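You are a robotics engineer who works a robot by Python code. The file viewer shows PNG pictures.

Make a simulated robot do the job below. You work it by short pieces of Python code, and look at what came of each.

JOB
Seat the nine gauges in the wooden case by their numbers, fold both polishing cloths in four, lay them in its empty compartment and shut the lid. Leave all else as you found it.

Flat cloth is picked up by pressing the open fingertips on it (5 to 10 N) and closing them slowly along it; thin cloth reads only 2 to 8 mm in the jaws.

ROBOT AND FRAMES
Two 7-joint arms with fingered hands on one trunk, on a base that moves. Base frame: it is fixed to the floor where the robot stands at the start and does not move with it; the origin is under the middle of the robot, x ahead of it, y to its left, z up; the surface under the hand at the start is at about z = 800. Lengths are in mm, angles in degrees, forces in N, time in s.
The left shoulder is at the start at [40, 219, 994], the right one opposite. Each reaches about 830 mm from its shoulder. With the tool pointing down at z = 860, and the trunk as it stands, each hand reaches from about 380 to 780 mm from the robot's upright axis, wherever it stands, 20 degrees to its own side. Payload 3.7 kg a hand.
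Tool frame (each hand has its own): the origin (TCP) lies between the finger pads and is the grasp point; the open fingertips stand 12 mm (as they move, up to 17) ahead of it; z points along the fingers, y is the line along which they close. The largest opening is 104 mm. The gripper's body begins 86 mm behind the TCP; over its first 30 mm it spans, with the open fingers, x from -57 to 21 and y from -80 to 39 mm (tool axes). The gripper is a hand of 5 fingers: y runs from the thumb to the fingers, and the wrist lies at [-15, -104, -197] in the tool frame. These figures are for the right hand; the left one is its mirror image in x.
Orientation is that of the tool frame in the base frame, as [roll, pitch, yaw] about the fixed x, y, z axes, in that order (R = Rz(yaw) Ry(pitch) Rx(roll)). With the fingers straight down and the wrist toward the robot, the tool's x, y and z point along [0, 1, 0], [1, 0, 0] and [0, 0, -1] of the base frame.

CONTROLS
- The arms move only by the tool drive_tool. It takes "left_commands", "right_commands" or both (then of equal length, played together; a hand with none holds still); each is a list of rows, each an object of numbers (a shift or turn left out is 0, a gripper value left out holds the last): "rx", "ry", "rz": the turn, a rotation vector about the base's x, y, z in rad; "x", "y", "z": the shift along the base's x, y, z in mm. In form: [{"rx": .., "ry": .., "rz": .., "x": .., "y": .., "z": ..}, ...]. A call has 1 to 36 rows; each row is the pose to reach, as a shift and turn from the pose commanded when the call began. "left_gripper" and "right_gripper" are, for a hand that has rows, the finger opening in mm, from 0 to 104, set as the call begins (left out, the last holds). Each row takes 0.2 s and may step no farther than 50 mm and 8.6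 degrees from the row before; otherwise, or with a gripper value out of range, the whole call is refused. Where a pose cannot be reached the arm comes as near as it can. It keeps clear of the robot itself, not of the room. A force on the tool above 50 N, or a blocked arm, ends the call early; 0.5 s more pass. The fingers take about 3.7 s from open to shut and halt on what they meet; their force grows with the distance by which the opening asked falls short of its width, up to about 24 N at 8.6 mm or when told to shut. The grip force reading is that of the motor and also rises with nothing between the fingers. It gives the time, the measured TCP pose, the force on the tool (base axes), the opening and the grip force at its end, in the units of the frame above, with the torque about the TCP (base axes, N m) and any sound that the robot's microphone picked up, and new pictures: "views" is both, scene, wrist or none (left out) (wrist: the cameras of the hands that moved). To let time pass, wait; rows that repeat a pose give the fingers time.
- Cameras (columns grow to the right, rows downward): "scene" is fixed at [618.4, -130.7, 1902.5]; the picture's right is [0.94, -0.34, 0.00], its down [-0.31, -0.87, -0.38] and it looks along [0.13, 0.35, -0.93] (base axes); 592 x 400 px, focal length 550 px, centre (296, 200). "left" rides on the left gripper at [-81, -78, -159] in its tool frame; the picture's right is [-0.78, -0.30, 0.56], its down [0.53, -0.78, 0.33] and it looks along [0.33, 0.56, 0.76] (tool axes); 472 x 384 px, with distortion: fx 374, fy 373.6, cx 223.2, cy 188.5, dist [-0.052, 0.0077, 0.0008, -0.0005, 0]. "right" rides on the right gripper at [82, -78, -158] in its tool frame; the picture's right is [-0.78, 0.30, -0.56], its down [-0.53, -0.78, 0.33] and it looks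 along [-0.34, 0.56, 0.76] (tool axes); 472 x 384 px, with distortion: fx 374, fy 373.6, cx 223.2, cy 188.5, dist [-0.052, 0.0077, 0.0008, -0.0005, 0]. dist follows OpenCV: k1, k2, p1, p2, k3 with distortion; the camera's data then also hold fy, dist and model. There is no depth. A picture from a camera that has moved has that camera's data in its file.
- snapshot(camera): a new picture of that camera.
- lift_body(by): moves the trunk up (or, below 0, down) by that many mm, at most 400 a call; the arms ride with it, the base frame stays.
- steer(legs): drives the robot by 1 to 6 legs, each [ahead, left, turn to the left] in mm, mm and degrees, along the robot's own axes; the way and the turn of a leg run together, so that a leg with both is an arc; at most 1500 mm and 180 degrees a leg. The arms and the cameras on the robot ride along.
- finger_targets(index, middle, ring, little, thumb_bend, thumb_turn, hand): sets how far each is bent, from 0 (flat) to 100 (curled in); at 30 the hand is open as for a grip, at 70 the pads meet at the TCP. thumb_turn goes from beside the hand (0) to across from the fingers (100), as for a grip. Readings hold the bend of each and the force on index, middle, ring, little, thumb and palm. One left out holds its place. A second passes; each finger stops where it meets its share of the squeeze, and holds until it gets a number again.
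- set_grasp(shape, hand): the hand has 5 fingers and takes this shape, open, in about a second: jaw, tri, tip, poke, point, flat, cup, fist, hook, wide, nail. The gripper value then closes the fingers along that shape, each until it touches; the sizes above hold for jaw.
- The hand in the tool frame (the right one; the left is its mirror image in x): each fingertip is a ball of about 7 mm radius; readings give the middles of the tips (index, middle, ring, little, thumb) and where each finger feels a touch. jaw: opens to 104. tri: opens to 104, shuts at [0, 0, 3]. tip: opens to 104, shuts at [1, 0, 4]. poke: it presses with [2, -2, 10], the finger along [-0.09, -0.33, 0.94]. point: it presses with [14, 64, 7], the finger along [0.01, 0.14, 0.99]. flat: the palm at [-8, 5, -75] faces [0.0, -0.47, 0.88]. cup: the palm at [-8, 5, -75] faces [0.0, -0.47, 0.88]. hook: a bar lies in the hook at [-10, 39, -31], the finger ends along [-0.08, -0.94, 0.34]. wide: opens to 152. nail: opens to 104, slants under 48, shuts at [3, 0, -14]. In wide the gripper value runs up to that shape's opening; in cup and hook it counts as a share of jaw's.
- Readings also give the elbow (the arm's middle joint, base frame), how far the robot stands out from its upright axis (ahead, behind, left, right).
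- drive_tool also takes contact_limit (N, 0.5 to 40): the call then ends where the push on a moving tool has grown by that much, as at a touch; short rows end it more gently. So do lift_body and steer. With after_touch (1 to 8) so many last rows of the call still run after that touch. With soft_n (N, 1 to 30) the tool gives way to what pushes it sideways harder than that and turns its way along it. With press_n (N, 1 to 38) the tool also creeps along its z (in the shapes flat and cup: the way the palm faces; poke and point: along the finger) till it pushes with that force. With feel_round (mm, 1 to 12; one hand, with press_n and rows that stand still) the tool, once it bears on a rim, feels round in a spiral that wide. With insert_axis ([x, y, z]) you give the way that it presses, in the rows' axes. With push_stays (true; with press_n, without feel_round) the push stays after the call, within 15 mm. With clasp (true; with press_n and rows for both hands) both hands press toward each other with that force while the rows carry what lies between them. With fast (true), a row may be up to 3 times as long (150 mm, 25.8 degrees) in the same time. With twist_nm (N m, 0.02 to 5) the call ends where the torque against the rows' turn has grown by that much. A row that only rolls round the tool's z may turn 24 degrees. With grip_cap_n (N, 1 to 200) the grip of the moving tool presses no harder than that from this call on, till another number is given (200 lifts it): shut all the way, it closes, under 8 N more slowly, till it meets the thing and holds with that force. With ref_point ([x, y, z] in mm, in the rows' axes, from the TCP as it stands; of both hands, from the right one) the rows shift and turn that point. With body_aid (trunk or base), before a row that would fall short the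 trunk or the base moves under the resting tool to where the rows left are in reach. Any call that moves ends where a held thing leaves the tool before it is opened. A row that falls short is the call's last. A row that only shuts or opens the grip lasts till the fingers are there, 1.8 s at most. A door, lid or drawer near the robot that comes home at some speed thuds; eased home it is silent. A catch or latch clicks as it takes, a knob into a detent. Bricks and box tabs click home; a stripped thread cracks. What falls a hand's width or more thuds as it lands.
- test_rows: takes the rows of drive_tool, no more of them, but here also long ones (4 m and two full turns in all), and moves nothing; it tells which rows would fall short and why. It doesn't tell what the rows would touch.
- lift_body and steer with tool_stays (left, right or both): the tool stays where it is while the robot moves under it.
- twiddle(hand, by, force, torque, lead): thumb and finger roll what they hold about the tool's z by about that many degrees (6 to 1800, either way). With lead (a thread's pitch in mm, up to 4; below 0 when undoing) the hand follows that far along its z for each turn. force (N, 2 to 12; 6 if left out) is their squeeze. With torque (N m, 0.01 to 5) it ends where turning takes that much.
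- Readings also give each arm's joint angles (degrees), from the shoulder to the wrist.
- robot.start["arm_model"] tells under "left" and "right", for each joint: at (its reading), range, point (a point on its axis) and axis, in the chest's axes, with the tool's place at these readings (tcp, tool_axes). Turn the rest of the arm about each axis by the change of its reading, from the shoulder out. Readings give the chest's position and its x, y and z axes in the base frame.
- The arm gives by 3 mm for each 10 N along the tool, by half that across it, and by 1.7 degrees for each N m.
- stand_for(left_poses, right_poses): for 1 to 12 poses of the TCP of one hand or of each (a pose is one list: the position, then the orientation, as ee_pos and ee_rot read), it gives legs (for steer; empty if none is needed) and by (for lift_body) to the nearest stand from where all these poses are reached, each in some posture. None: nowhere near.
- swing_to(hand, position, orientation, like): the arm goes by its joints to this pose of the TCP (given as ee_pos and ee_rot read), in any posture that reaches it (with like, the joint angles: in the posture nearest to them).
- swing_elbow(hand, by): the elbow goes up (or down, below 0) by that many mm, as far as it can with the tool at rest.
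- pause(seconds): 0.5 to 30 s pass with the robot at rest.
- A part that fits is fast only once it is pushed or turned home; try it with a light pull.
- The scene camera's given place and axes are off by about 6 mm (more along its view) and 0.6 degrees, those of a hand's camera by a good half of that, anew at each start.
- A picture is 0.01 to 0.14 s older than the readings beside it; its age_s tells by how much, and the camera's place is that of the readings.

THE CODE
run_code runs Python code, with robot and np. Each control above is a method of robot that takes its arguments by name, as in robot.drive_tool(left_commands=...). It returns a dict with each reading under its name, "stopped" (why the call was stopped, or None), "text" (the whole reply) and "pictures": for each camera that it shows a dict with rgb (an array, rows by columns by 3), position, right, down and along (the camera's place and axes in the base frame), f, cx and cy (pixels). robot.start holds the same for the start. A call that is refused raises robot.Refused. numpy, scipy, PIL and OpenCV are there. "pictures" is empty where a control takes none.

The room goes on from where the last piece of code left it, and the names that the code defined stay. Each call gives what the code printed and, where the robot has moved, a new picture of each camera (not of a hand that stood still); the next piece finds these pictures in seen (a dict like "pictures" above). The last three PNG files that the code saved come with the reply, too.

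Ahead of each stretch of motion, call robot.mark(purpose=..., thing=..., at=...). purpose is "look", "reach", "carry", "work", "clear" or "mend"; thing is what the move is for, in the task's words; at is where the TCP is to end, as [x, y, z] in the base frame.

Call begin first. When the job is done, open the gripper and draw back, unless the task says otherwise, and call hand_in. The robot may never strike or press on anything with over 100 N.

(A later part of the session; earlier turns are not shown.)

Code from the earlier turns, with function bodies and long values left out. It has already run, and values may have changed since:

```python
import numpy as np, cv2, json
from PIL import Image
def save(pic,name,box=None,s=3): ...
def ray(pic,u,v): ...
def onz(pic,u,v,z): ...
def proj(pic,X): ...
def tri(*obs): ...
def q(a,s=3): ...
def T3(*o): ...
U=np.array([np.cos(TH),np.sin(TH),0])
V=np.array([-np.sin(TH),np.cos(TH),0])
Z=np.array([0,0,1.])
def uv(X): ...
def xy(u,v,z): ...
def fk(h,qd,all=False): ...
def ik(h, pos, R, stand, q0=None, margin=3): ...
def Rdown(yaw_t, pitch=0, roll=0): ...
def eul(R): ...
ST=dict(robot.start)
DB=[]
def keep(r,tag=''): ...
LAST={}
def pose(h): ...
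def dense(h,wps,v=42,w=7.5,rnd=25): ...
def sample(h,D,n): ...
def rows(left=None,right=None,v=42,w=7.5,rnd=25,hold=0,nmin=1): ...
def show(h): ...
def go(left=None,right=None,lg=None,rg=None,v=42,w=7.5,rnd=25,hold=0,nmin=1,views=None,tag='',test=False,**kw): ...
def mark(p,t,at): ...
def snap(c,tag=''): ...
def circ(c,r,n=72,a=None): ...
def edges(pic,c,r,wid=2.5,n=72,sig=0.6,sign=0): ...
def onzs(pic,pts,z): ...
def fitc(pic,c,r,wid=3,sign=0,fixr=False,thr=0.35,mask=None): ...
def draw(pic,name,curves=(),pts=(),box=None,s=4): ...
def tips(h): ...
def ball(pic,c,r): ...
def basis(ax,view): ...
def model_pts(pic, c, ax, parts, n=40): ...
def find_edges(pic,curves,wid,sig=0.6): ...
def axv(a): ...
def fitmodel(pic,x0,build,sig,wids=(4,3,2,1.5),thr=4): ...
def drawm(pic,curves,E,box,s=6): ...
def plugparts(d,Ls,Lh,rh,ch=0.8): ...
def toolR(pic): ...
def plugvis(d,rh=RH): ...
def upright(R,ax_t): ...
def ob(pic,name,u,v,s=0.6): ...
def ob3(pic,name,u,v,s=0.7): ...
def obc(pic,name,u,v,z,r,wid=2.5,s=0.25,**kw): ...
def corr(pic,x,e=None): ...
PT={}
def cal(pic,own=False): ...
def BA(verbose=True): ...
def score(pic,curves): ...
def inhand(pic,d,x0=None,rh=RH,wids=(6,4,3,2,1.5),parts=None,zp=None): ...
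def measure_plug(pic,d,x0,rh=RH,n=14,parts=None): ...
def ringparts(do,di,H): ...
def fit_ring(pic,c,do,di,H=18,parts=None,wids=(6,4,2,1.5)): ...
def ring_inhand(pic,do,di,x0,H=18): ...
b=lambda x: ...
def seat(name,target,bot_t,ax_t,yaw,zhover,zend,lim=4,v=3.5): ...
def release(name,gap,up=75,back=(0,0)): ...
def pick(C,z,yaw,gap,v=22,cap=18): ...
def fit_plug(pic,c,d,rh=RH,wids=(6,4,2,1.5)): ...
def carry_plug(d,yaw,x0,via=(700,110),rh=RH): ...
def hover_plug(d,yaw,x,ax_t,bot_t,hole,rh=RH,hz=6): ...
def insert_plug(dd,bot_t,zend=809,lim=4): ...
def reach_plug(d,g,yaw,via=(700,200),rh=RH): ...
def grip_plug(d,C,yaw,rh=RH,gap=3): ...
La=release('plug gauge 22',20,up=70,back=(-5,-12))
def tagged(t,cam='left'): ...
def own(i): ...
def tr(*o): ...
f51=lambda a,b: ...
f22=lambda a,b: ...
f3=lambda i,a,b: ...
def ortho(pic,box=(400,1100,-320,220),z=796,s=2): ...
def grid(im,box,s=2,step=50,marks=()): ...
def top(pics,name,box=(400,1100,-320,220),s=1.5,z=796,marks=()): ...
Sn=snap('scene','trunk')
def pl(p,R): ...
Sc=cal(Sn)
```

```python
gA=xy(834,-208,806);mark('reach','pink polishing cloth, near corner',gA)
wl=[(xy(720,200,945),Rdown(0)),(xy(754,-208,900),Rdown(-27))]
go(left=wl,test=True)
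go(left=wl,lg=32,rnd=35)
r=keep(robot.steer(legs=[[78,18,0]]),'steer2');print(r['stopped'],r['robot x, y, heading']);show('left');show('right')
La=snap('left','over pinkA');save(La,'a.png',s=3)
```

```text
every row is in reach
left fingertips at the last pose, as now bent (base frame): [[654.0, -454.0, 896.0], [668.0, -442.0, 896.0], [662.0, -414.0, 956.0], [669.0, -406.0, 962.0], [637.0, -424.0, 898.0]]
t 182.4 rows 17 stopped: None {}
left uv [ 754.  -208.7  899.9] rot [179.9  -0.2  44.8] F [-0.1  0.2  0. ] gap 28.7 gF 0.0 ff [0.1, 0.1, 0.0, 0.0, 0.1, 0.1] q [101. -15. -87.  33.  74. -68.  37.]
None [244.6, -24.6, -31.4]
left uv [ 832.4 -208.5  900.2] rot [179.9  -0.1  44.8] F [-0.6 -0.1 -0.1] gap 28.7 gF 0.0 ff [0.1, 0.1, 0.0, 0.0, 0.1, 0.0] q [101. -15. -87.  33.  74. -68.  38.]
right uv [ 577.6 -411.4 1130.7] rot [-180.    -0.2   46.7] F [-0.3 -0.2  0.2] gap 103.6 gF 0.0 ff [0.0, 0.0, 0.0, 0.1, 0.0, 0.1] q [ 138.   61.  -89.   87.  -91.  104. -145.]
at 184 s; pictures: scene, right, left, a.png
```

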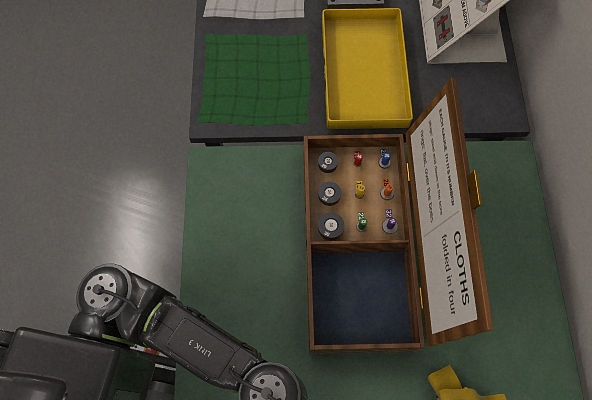

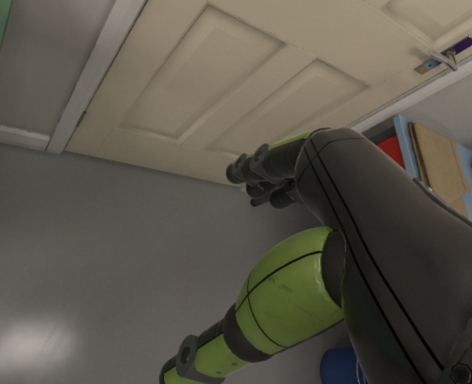

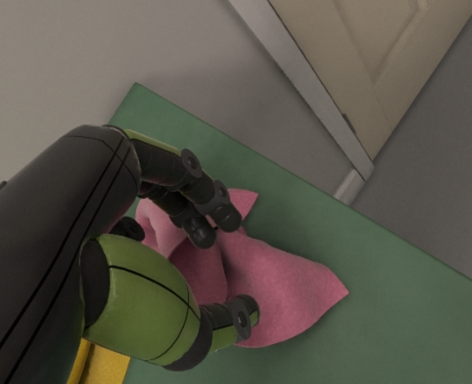

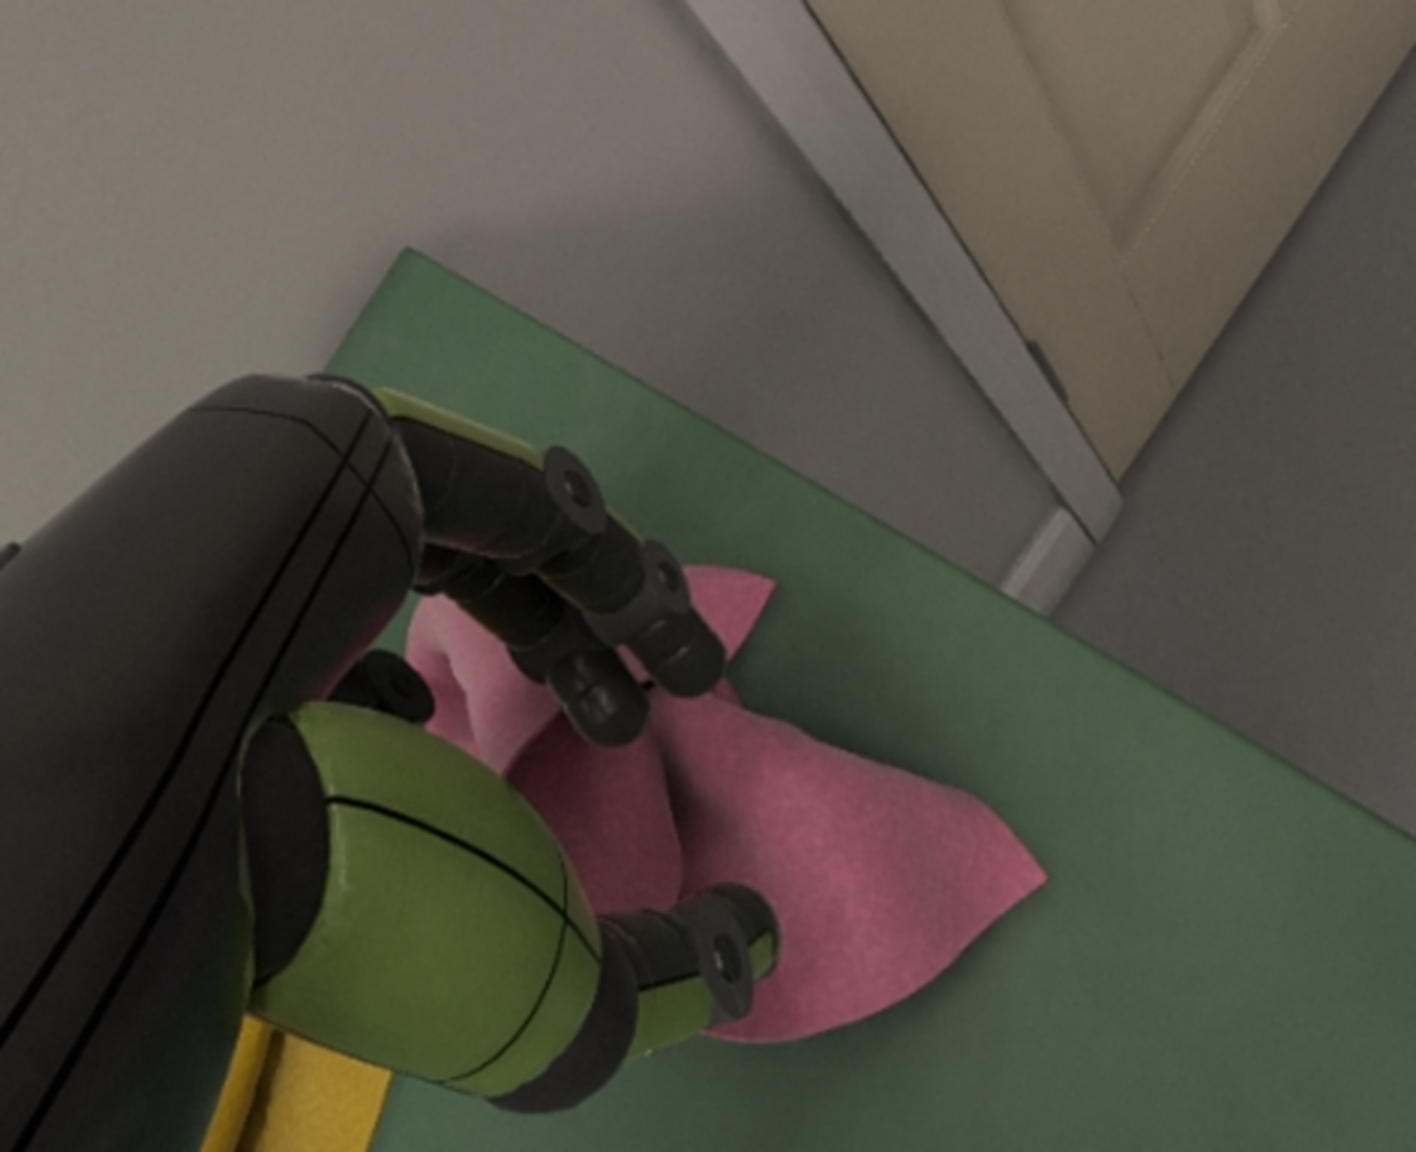

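```python
A=onz(cal(La),q(1047),q(877),796.5);print(uv(A),uv(onz(cal(La),q(777),q(582),797)))
g=A+xy(27,21,0);g[2]=812
go(left=[(g+[0,0,35],Rdown(-27),28),(g,None,12)],lg=34,views='wrist',tag='down pinkA');Lb=LAST['left']
p,R=pose('left');print(ST['left_fingertips'])
mark('work','pinch pink cloth corner',p-[0,0,6])
r=go(left=[(p,None)],hold=5,press_n=6,views='wrist',tag='press pinkA');print(r['text'][:400]);print(ST['left_fingertips'],r.get('left_touch'))
Image.fromarray(np.hstack([draw(x_,None,box=(130,150,350,384),s=4) for x_ in (Lb,LAST['left'])])).save('a.png')
```

```text
[ 805.2 -227.8  796.5] [ 911.3 -248.1  797. ]
t 185.6 rows 6 stopped: None {}
left uv [ 832.7 -206.9  813.5] rot [179.8  -0.2  44.7] F [ 0.4 -0.1  3.5] gap 32.3 gF 0.0 ff [0.0, 0.1, 0.0, 0.0, 0.0, 0.1] q [ 92. -12. -90.  40.  67. -62.  44.]
[[-9.8, 23.8, 4.5], [9.5, 23.4, 4.7], [24.1, -7.6, -56.4], [36.4, -7.9, -61.5], [0.4, -24.7, 3.0]]
t 187.2 rows 6 stopped: None {}
left uv [ 833.5 -206.9  812.7] rot [179.6  -0.1  44.7] F [0.2 0.2 6.1] gap 32.7 gF 0.0 ff [0.0, 0.0, 0.1, 0.1, 0.0, 0.0] q [ 92. -12. -90.  40.  67. -62.  44.]
time: 187.2
left_ee_pos: [724.8, -460.7, 812.7]
left_ee_rot: [179.6, -0.1, 44.7]
left_wrist_force: [0.2, 0.2, 6.1]
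left_mean force: [0.15, 0.13, 5.25]
left_torque: [-0.03, -0.11, 0.0]
left_finger_gap: 32.7
left_finger_force: 0.0
left_shape: tri
left_bend: [57.0, 58.0, 95.0, 96.0, 58.0, 100.0]
left_finger forces: [0.0, 0.0, 0.1, 0.1, 0.0, 0.0]
left_fingertips: [[-9.8, 23.8, 4.5], [8.3, 23.6, 2.9], 
[[-9.8, 23.8, 4.5], [8.3, 23.6, 2.9], [24.1, -7.6, -56.4], [36.4, -7.9, -61.5], [0.4, -24.7, 3.0]] None
at 187 s; pictures: scene, left, a.png
```

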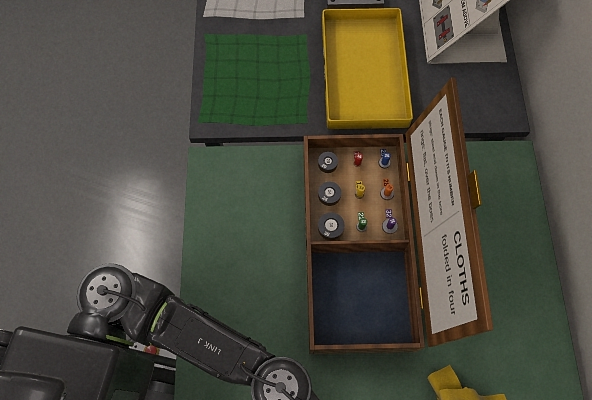

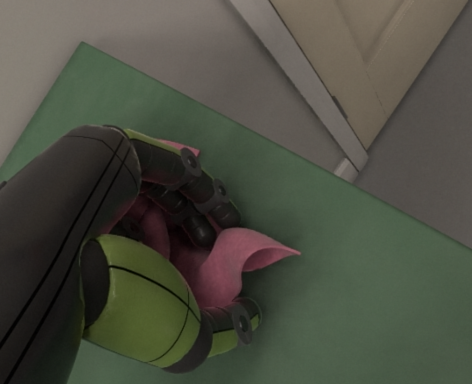

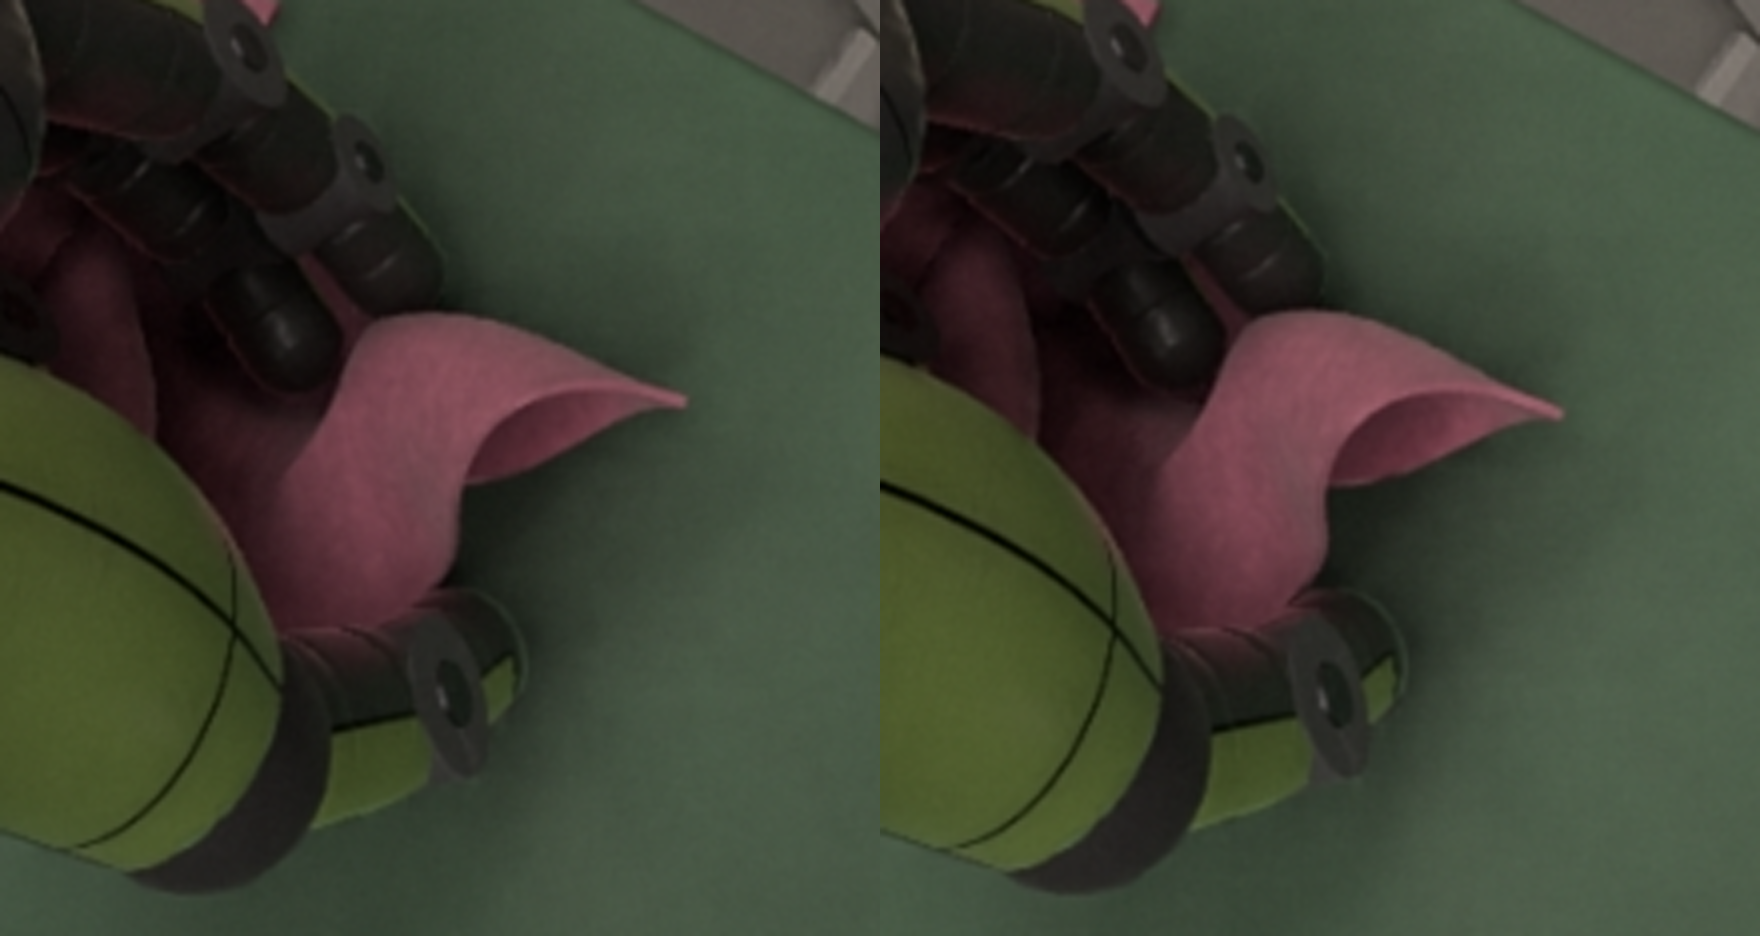

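```python
p,R=pose('left')
r=go(left=[(p,None)],lg=0,hold=6,press_n=5,grip_cap_n=20,views='wrist',tag='pinch pinkA');Lb=LAST['left'];print(ST['left_fingertips'],r.get('left_touch'))
p,R=pose('left')
mark('work','draw out the pink cloth',xy(780,-160,900))
r=go(left=[(p+xy(-10,5,40),None,20),(xy(785,-165,900),Rdown(-27),25)],views='wrist',tag='lift pinkA');print(ST['left_fingertips'])
Image.fromarray(np.hstack([draw(x_,None,box=(100,100,400,384),s=3) for x_ in (Lb,LAST['left'])])).save('a.png')
```

```text
t 190.5 rows 7 stopped: None {}
left uv [ 832.4 -206.7  812.6] rot [179.9   0.   44.6] F [-0.7 -0.4  4.5] gap 0.0 gF 20.1 ff [0.0, 0.1, 0.1, 0.0, 0.0, 0.1] q [ 92. -12. -90.  40.  67. -62.  44.]
[[-9.3, 3.7, 4.6], [9.1, 8.1, 3.5], [25.3, -5.2, -64.7], [37.2, -6.0, -70.0], [2.7, -6.7, 1.7]] None
t 192.2 rows 6 stopped: None {}
left uv [ 785.2 -164.8  897.3] rot [179.9   0.   44.2] F [ 0.2  0.1 -0.3] gap 0.0 gF 19.8 ff [0.1, 0.0, 0.1, 0.0, 0.0, 0.1] q [101.   1. -87.  67.  69. -74.  54.]
[[-9.3, 3.7, 4.6], [9.1, 8.1, 3.5], [24.8, -4.8, -65.3], [37.2, -6.0, -70.0], [2.7, -6.7, 1.7]]
at 192 s; pictures: scene, left, a.png
```

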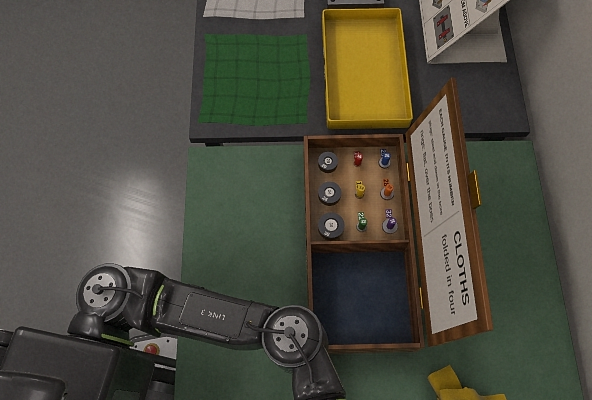

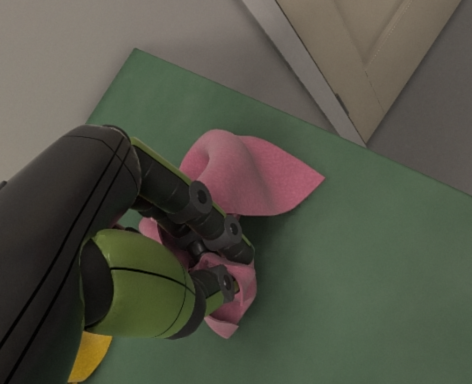

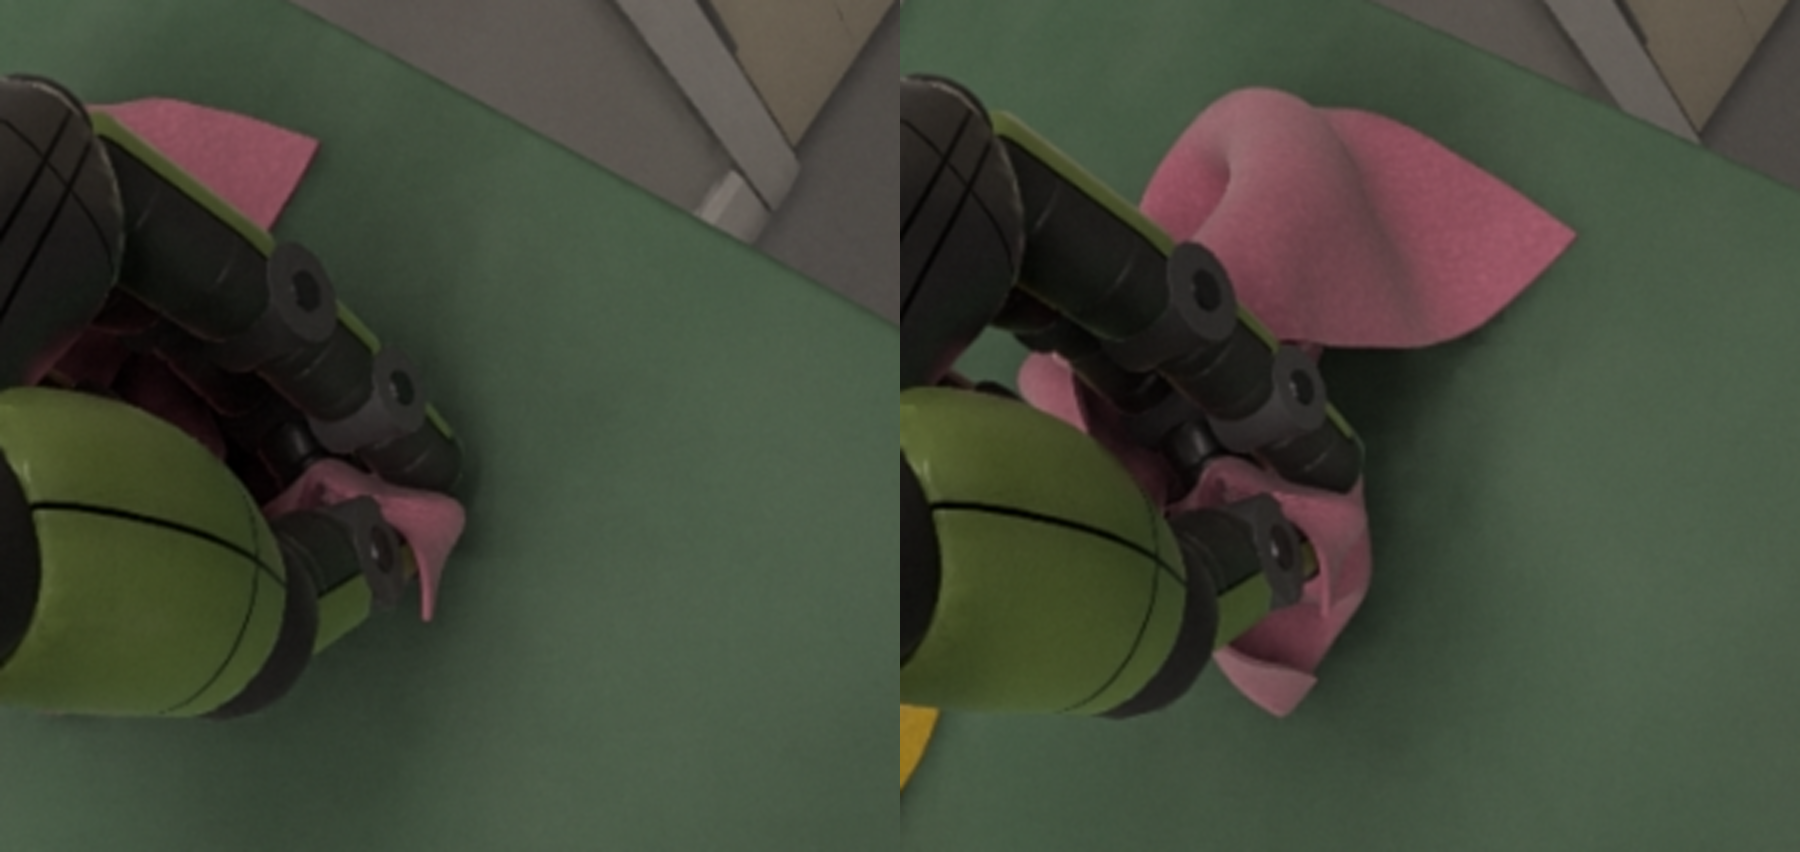

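```python
print(uv(onz(cal(LAST['left']),325,178,797)))
mark('reach','pink polishing cloth, second corner',xy(850,-210,810))
keep(robot.set_grasp(shape='tri',hand='right'))
wl=[(xy(735,-30,925),Rdown(-20),16)];wr=[(xy(760,-265,950),Rdown(15))]
go(left=wl,right=wr,test=True)
r=go(left=wl,right=wr,rg=36,views='wrist',tag='toward pinkB')
save(LAST['left'],'a.png',s=3);save(LAST['right'],'b.png',s=3)
top([cal(LAST['left']),cal(LAST['right'])],'c.png',(650,1080,-320,80),2)
```

```text
[ 818.5 -243.3  797. ]
every row is in reach
left fingertips at the last pose, as now bent (base frame): [[685.0, -271.0, 921.0], [701.0, -259.0, 922.0], [700.0, -239.0, 991.0], [706.0, -229.0, 995.0], [685.0, -256.0, 923.0]]
right fingertips at the last pose, as now bent (base frame): [[695.0, -488.0, 947.0], [695.0, -505.0, 946.0], [628.0, -517.0, 1002.0], [626.0, -528.0, 1005.0], [578.0, -489.0, 948.0]]
t 196.6 rows 11 stopped: None {}
left uv [735.8 -30.2 925.1] rot [-179.9   -0.3   51.4] F [-0.1 -0.1 -0.2] gap 0.0 gF 19.9 ff [0.1, 0.1, 0.1, 0.1, 0.1, 0.0] q [105.  24. -84. 101.  71. -86.  70.]
right uv [ 760.  -264.3  949.9] rot [-180.     0.    86.6] F [-0.5 -0.2  0.2] gap 33.7 gF 0.1 ff [0.1, 0.0, 0.0, 0.1, 0.0, 0.1] q [ 109.   44.  -90.   83.  -86.   68. -167.]
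at 197 s; pictures: scene, right, left, a.png, b.png, c.png
```

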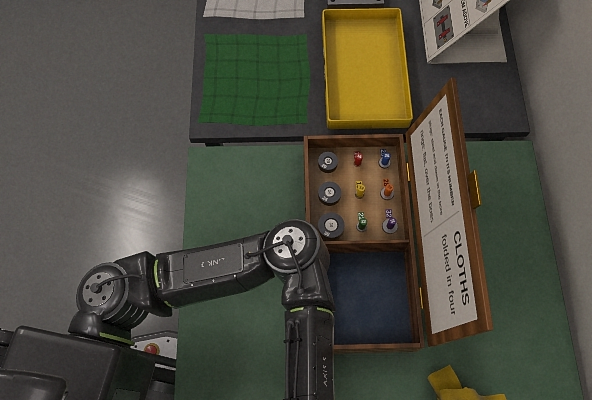

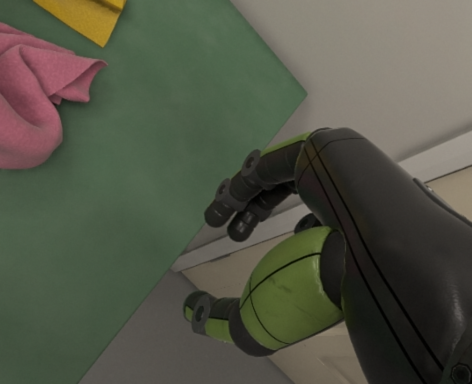

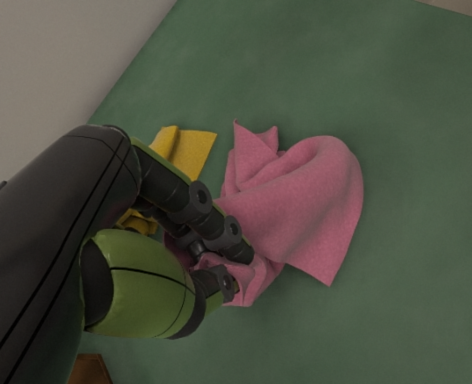

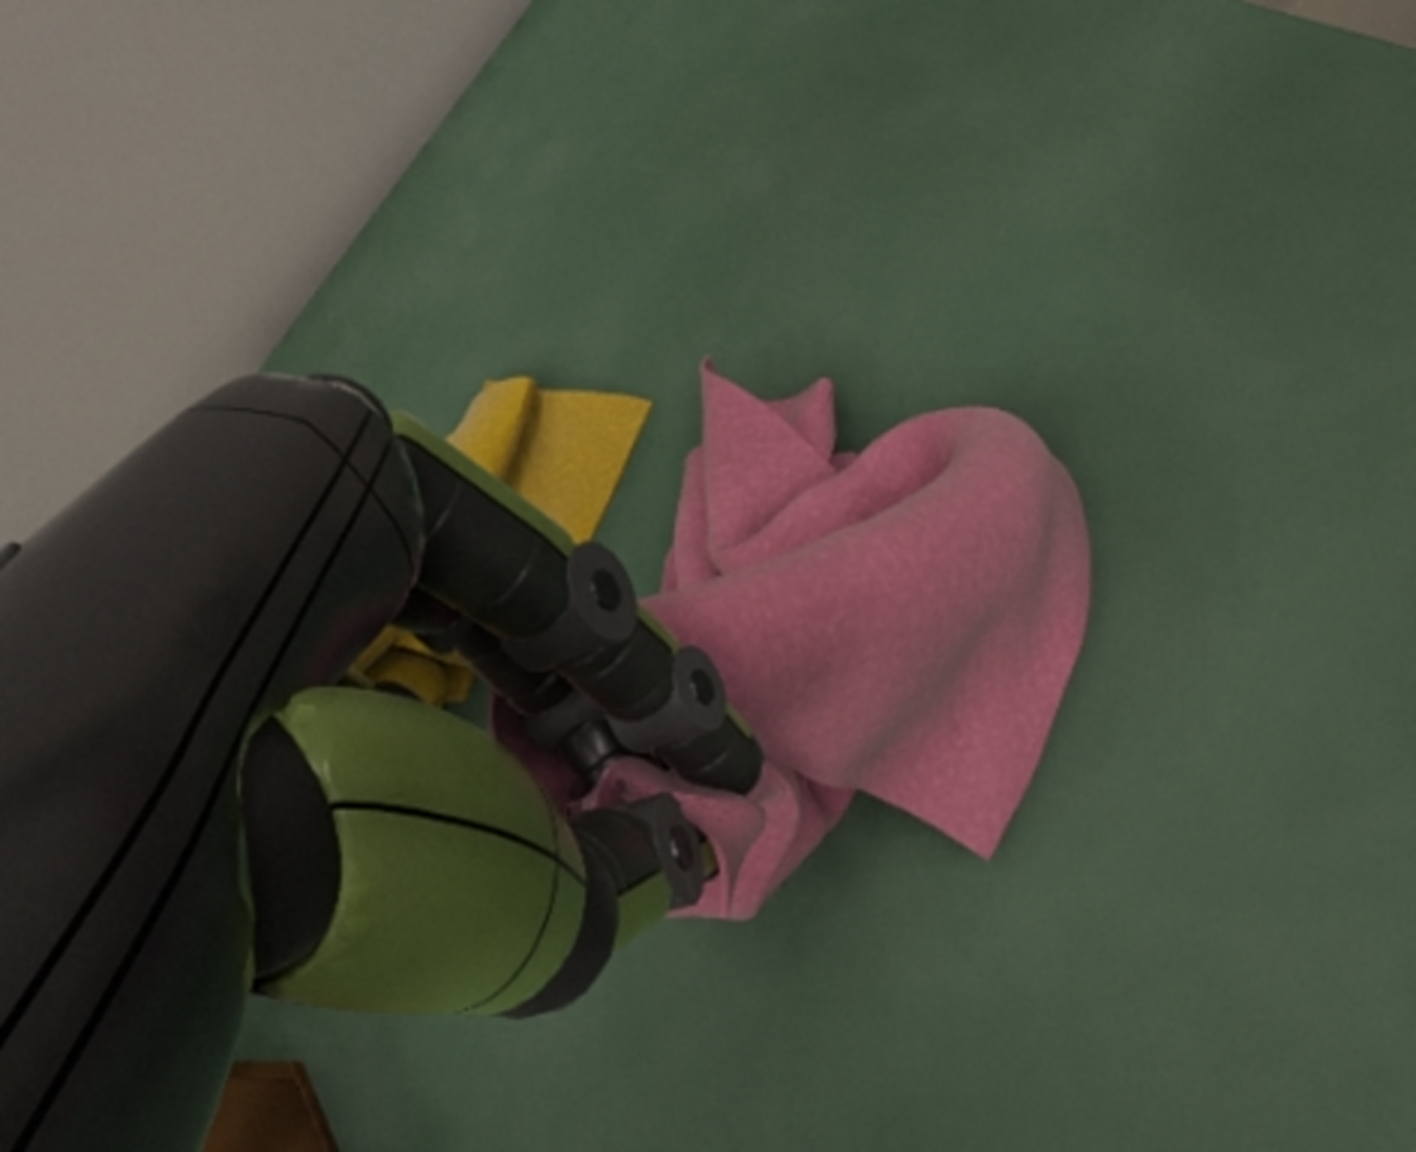

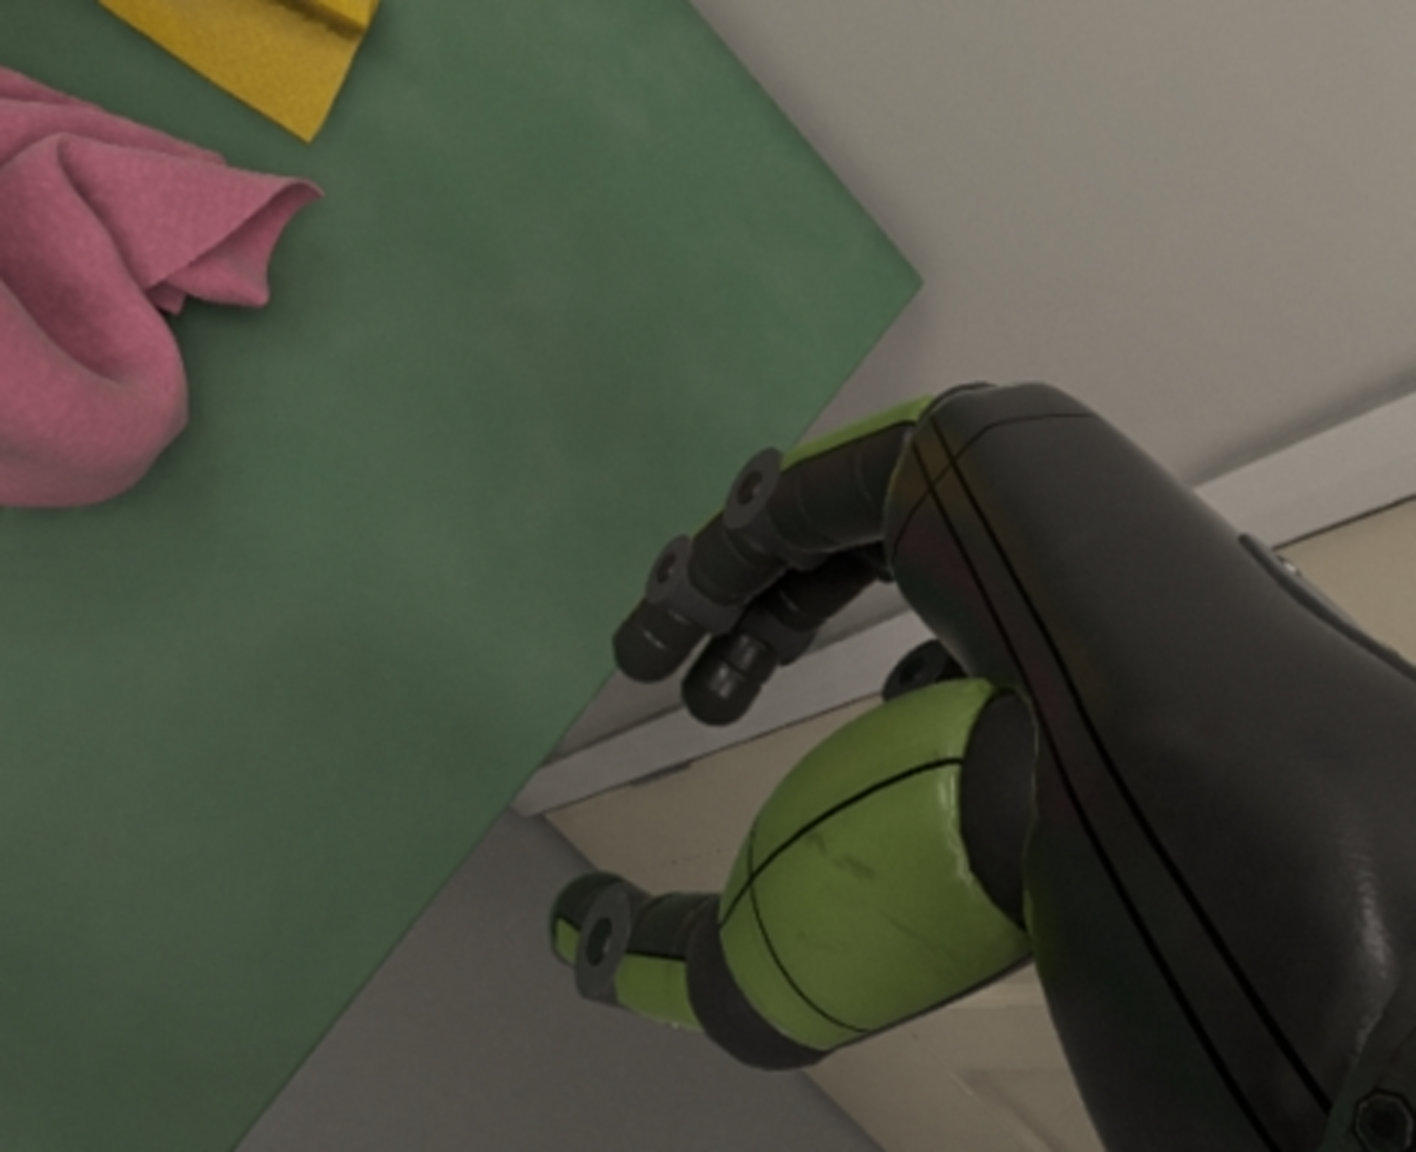

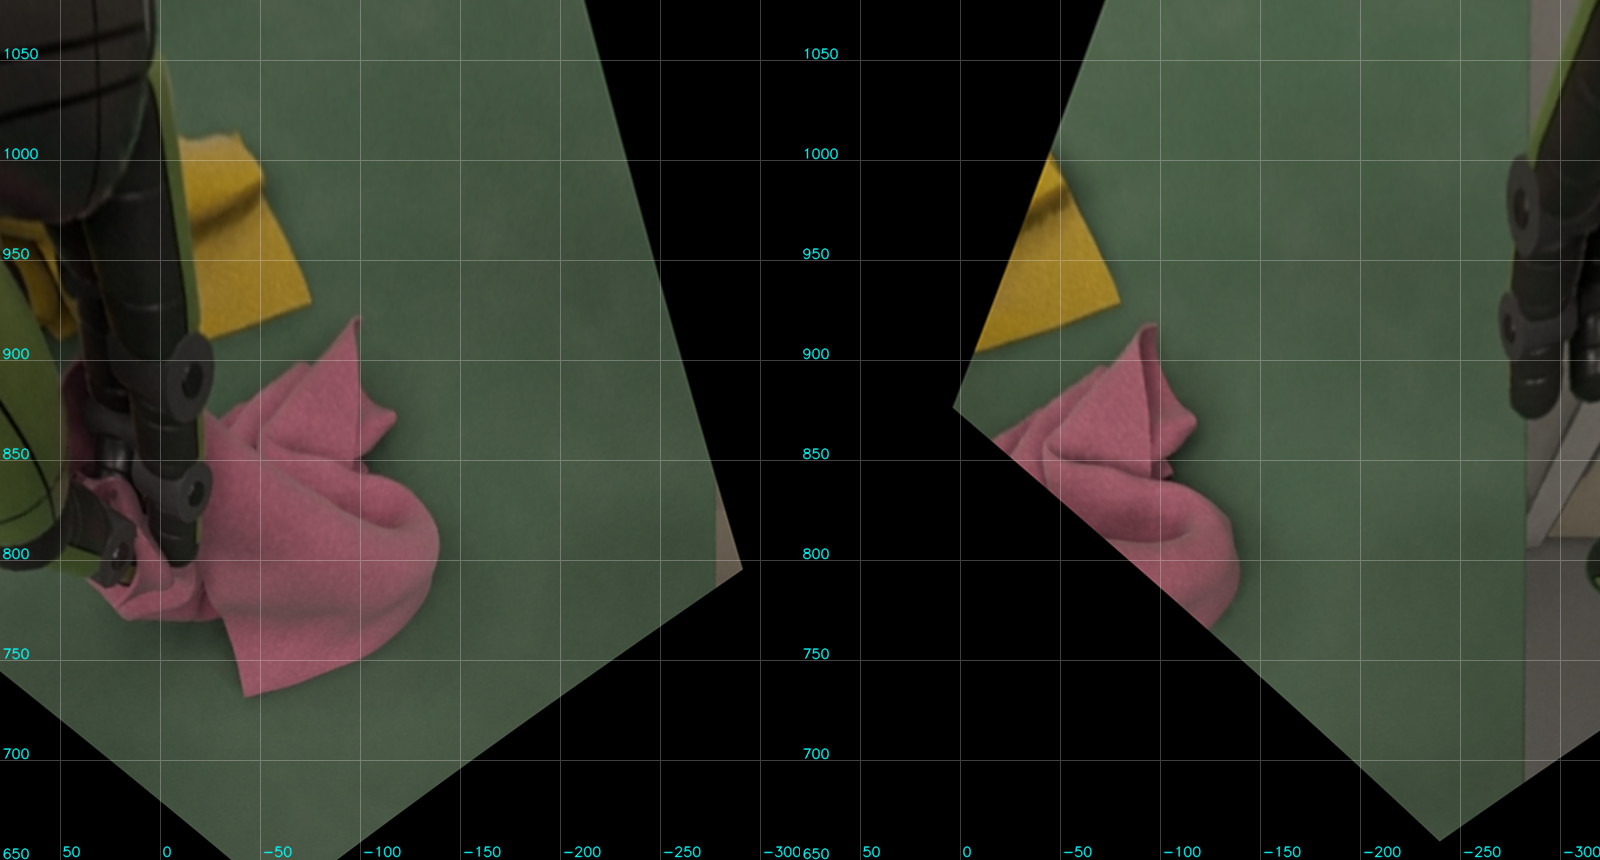

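```python
mark('work','let the pink cloth hang out',xy(745,-20,1190))
wl=[(xy(745,-20,1190),Rdown(-30),28)]
go(left=wl,test=True)
r=go(left=wl,views='both',tag='hang pink',hold=2);snap('right','hang pink')
save(LAST['left'],'a.png',s=3);save(LAST['right'],'b.png',s=2)
```

```text
every row is in reach
left fingertips at the last pose, as now bent (base frame): [[695.0, -263.0, 1186.0], [713.0, -254.0, 1187.0], [716.0, -234.0, 1256.0], [724.0, -226.0, 1259.0], [698.0, -249.0, 1188.0]]
t 199.3 rows 13 stopped: None {}
left uv [ 744.6  -20.7 1190.3] rot [180.    0.2  42. ] F [-0.2  0.5 -0.8] gap 0.0 gF 20.1 ff [0.0, 0.0, 0.0, 0.1, 0.0, 0.0] q [ 128.   10.  -71.   54.   88. -100.   31.]
at 200 s; pictures: scene, left, a.png, b.png
```

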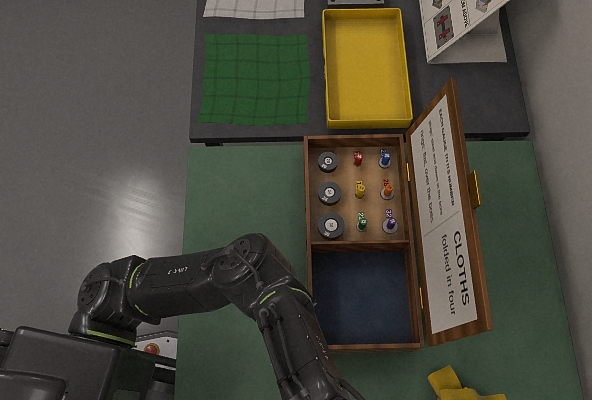

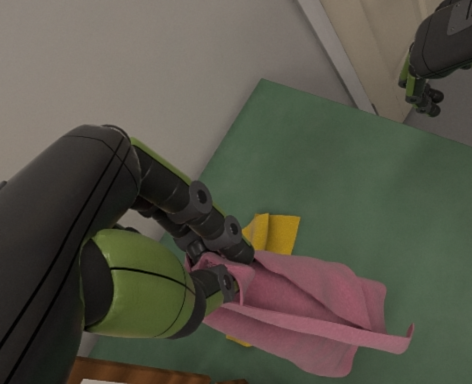

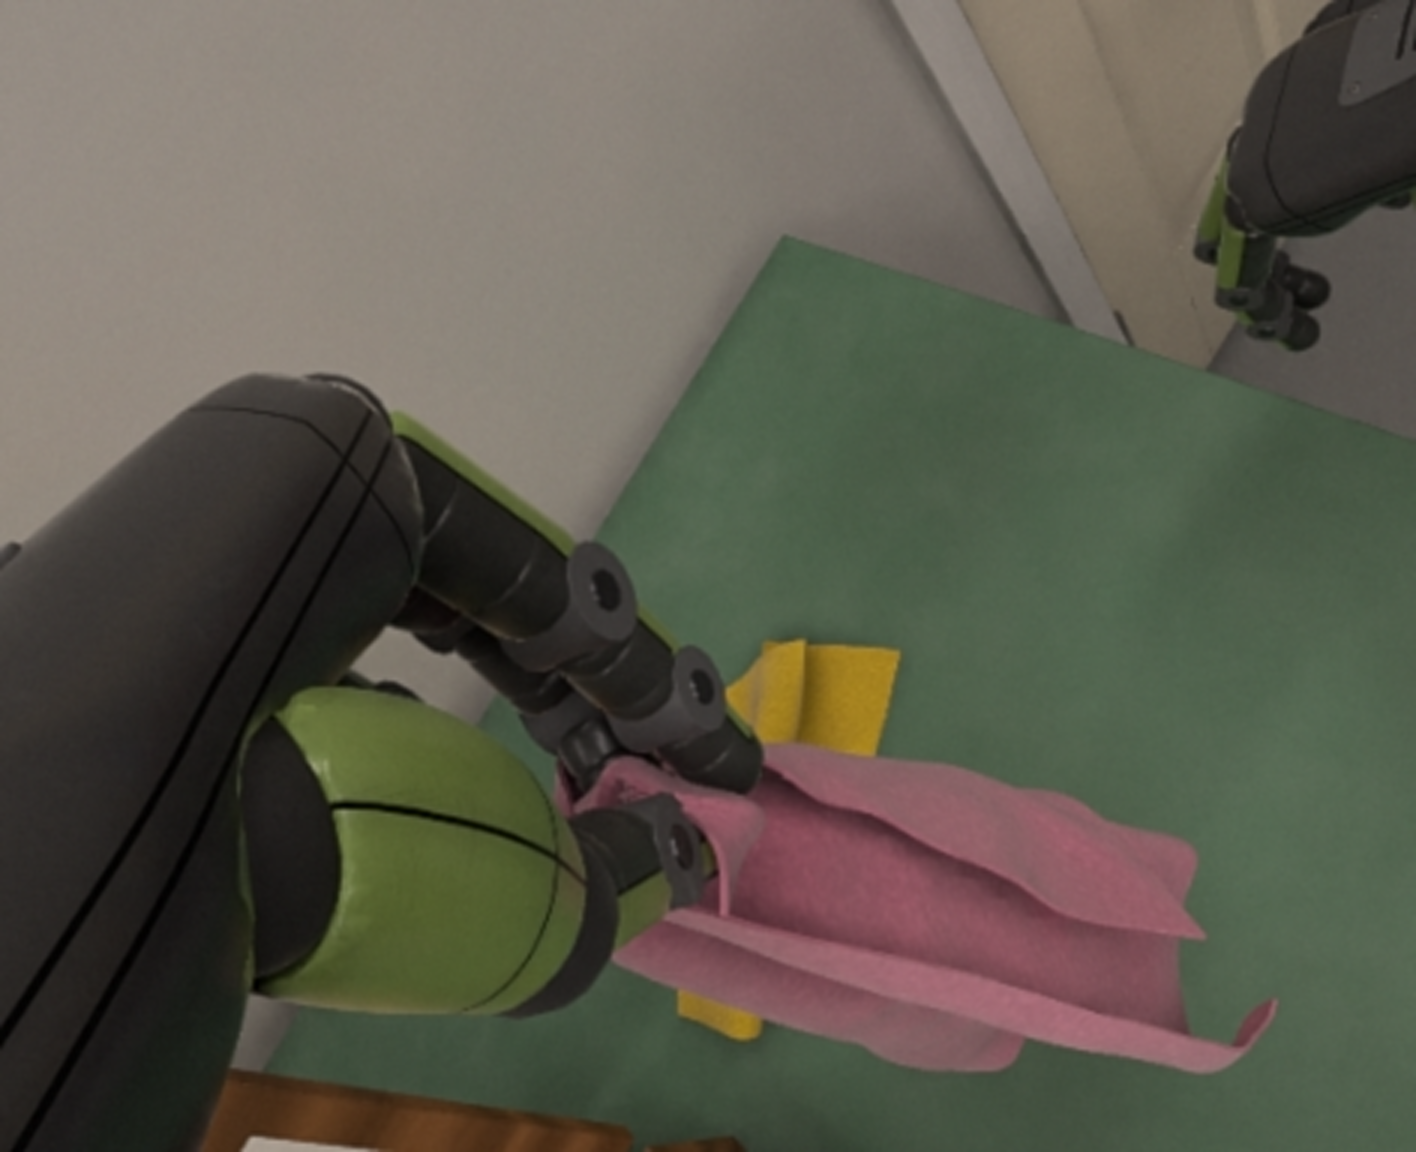

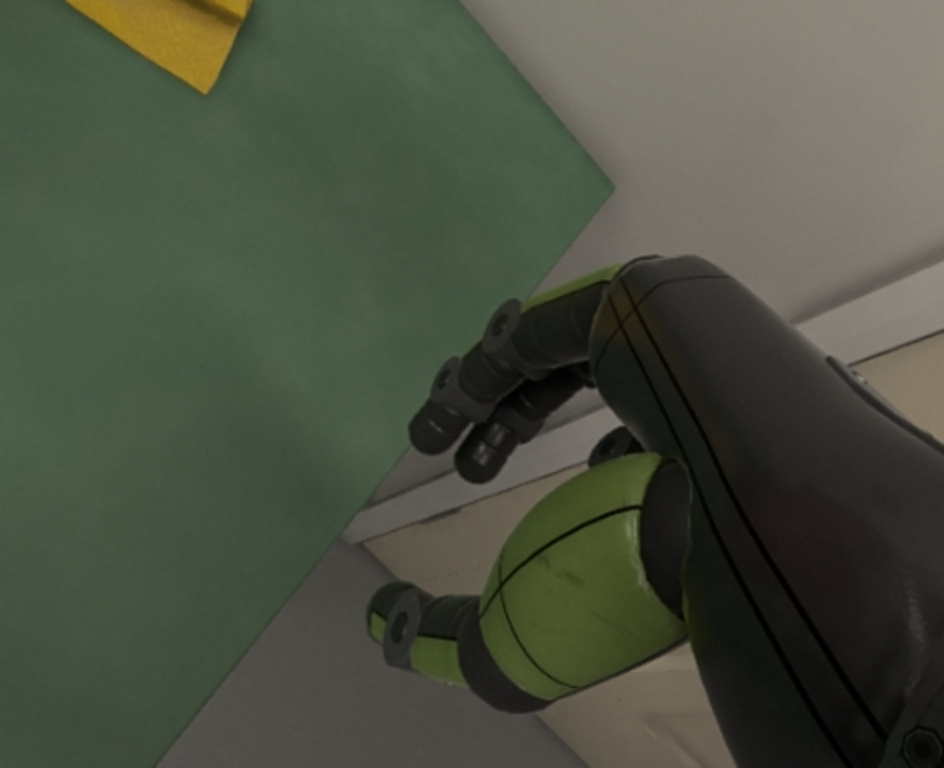

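```python
def stand(): 
    b=ST['robot x, y, heading'];return (ST['chest position'][0],ST['chest position'][1],b[2],ST['chest position'][2])
La=cal(LAST['left']);p,R=pose('left')
for n,(a,b) in dict(C1=(1205,938),C2=(1275,1000),C2b=(1215,1070)).items():
    print(n,[ (uv(onz(La,q(a),q(b),z)),round(np.linalg.norm(onz(La,q(a),q(b),z)-p))) for z in (1000,970,940,910)])
qr=ST['right_joint angles'];print(qr)
for pos,o in [((720,-90,950),(0,0,90)),((720,-90,950),(0,0,60)),((720,-90,950),(-20,0,90)),((720,-90,950),(-30,0,70)),((720,-200,950),(0,0,80)),((720,-200,1100),(20,0,30)),((720,-200,1100),(20,0,0)),((640,-200,900),(20,0,0)),((640,-200,900),(35,0,0)),((640,-200,900),(0,0,25)),((780,-200,810),(20,0,0))]:
    x_,e,a=ik('right',xy(*pos),Rdown(*o),stand(),qr);print(pos,o,x_,round(e,1),round(a,1))
```

```text
C1 [(array([ 697.4,  -44.1, 1000. ]), 197), (array([702.5, -42.9, 970. ]), 225), (array([707.5, -41.8, 940. ]), 254), (array([712.6, -40.6, 910. ]), 283)]
C2 [(array([ 675.4,  -40.6, 1000. ]), 203), (array([678.6, -39.2, 970. ]), 231), (array([681.7, -37.7, 940. ]), 259), (array([684.9, -36.2, 910. ]), 287)]
C2b [(array([ 678.3,  -16.3, 1000. ]), 202), (array([681.7, -12.8, 970. ]), 229), (array([685.1,  -9.2, 940. ]), 258), (array([688.5,  -5.7, 910. ]), 286)]
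[108.8, 44.3, -90.4, 83.0, -85.8, 67.9, -167.5]
(720, -90, 950) (0, 0, 90) [  59.3   49.5  -59.9  102.6  -43.2   21.7 -153. ] 0.0 0.0
(720, -90, 950) (0, 0, 60) [  93.6   51.6  -87.3  104.6  -70.1   29.6 -126.9] 0.0 0.0
(720, -90, 950) (-20, 0, 90) [  90.    55.7 -102.2  119.5  -34.8  -21.2 -149.5] 0.0 0.0
(720, -90, 950) (-30, 0, 70) [  50.8   40.2  -40.9  126.6 -143.9   59.3  -68. ] 0.0 0.0
(720, -200, 950) (0, 0, 80) [  69.4   59.7  -66.    91.5  -31.1   39.  -165.6] 0.0 0.0
(720, -200, 1100) (20, 0, 30) [ 113.1   37.7  -76.3   63.5  -58.9   83.7 -166.6] 0.0 0.0
(720, -200, 1100) (20, 0, 0) [ 123.    34.9  -84.4   74.7  -76.4   83.8 -167.5] 0.0 0.0
(640, -200, 900) (20, 0, 0) [ 108.    57.7  -91.2  118.3  -93.2   65.5 -148.4] 0.0 0.0
(640, -200, 900) (35, 0, 0) [  86.2   55.8  -65.1  113.9  -89.9   74.5 -169. ] 1.3 0.3
(640, -200, 900) (0, 0, 25) [ 103.8   66.   -90.9  118.8  -88.8   54.9 -128.5] 0.0 0.0
(780, -200, 810) (20, 0, 0) [  95.2   39.1  -95.6   87.4  -97.2   52.4 -160.8] 0.0 0.0
at 200 s; pictures: none, as the robot has not moved
```

```python
for yl,pt in [(35,0),(35,15),(45,20)]:
    print(yl,pt,ik('left',xy(750,10,1185),Rdown(yl,pt),stand(),ST['left_joint angles']))
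wl=[(xy(750,10,1185),Rdown(35,12),20)]
wr=[(xy(700,-170,985),Rdown(-8,0,62))]
go(left=wl,right=wr,test=True)
go(right=wr+[(xy(715,-45,945),Rdown(-8,0,62))],test=True)
```

```text
35 0 (array([ 141.9,   -5.7, -113. ,   36.4,  102.8, -112. ,   74.9]), np.float64(0.002116530048336206), np.float64(0.0007232043911676925))
35 15 (array([ 142.4,   -2.6, -106.7,   52.8,   87.4, -112. ,   83.7]), np.float64(0.0016207219382007863), np.float64(0.0002988597726940981))
45 20 (array([ 145.5,  -11.2, -122.1,   45.8,   96.1, -112. ,   86.5]), np.float64(0.0016080903386854804), np.float64(0.0004990694985209691))
every row is in reach
left fingertips at the last pose, as now bent (base frame): [[721.0, -235.0, 1181.0], [720.0, -216.0, 1183.0], [690.0, -209.0, 1248.0], [685.0, -198.0, 1252.0], [709.0, -226.0, 1181.0]]
right fingertips at the last pose, as now bent (base frame): [[636.0, -388.0, 991.0], [632.0, -395.0, 976.0], [577.0, -434.0, 989.0], [570.0, -445.0, 982.0], [588.0, -370.0, 984.0]]
every row is in reach
right fingertips at the last pose, as now bent (base frame): [[690.0, -274.0, 951.0], [686.0, -281.0, 936.0], [630.0, -321.0, 949.0], [624.0, -331.0, 942.0], [642.0, -256.0, 944.0]]
at 204 s; pictures: scene
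```

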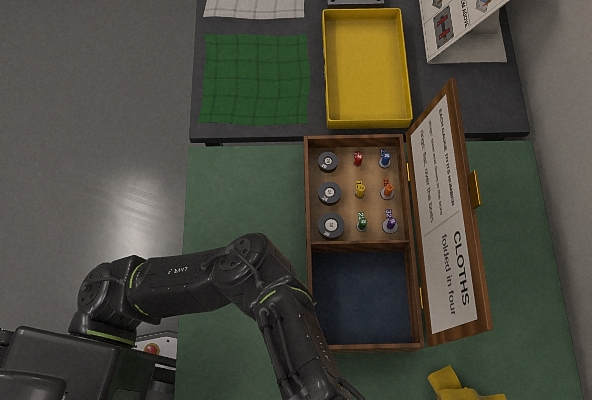

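```python
mark('reach','pink polishing cloth, second corner',xy(720,-45,945))
wl=[(xy(750,10,1180),Rdown(32,10),20)]
wr=[(xy(695,-175,990),Rdown(-8,0,62))]
r=go(left=wl,right=wr,rg=36,w=6.5,hold=3,views='wrist',tag='side pink')
save(LAST['left'],'a.png',s=3);save(LAST['right'],'b.png',s=3)
```

```text
t 207.2 rows 15 stopped: None {}
left uv [ 750.7   10.8 1179.6] rot [170.    0.1 103.3] F [-0.1 -0.1 -0.2] gap 0.0 gF 20.3 ff [0.0, 0.0, 0.0, 0.0, 0.1, 0.1] q [ 142.    0. -104.   53.   90. -111.   82.]
right uv [ 694.7 -175.4  990.5] rot [180.  -62.   63.5] F [-0.5 -0.3 -0.2] gap 33.7 gF 0.0 ff [0.0, 0.0, 0.1, 0.1, 0.0, 0.1] q [  95.   65.  -82.  108.  -67.   35. -126.]
at 207 s; pictures: scene, right, left, a.png, b.png
```

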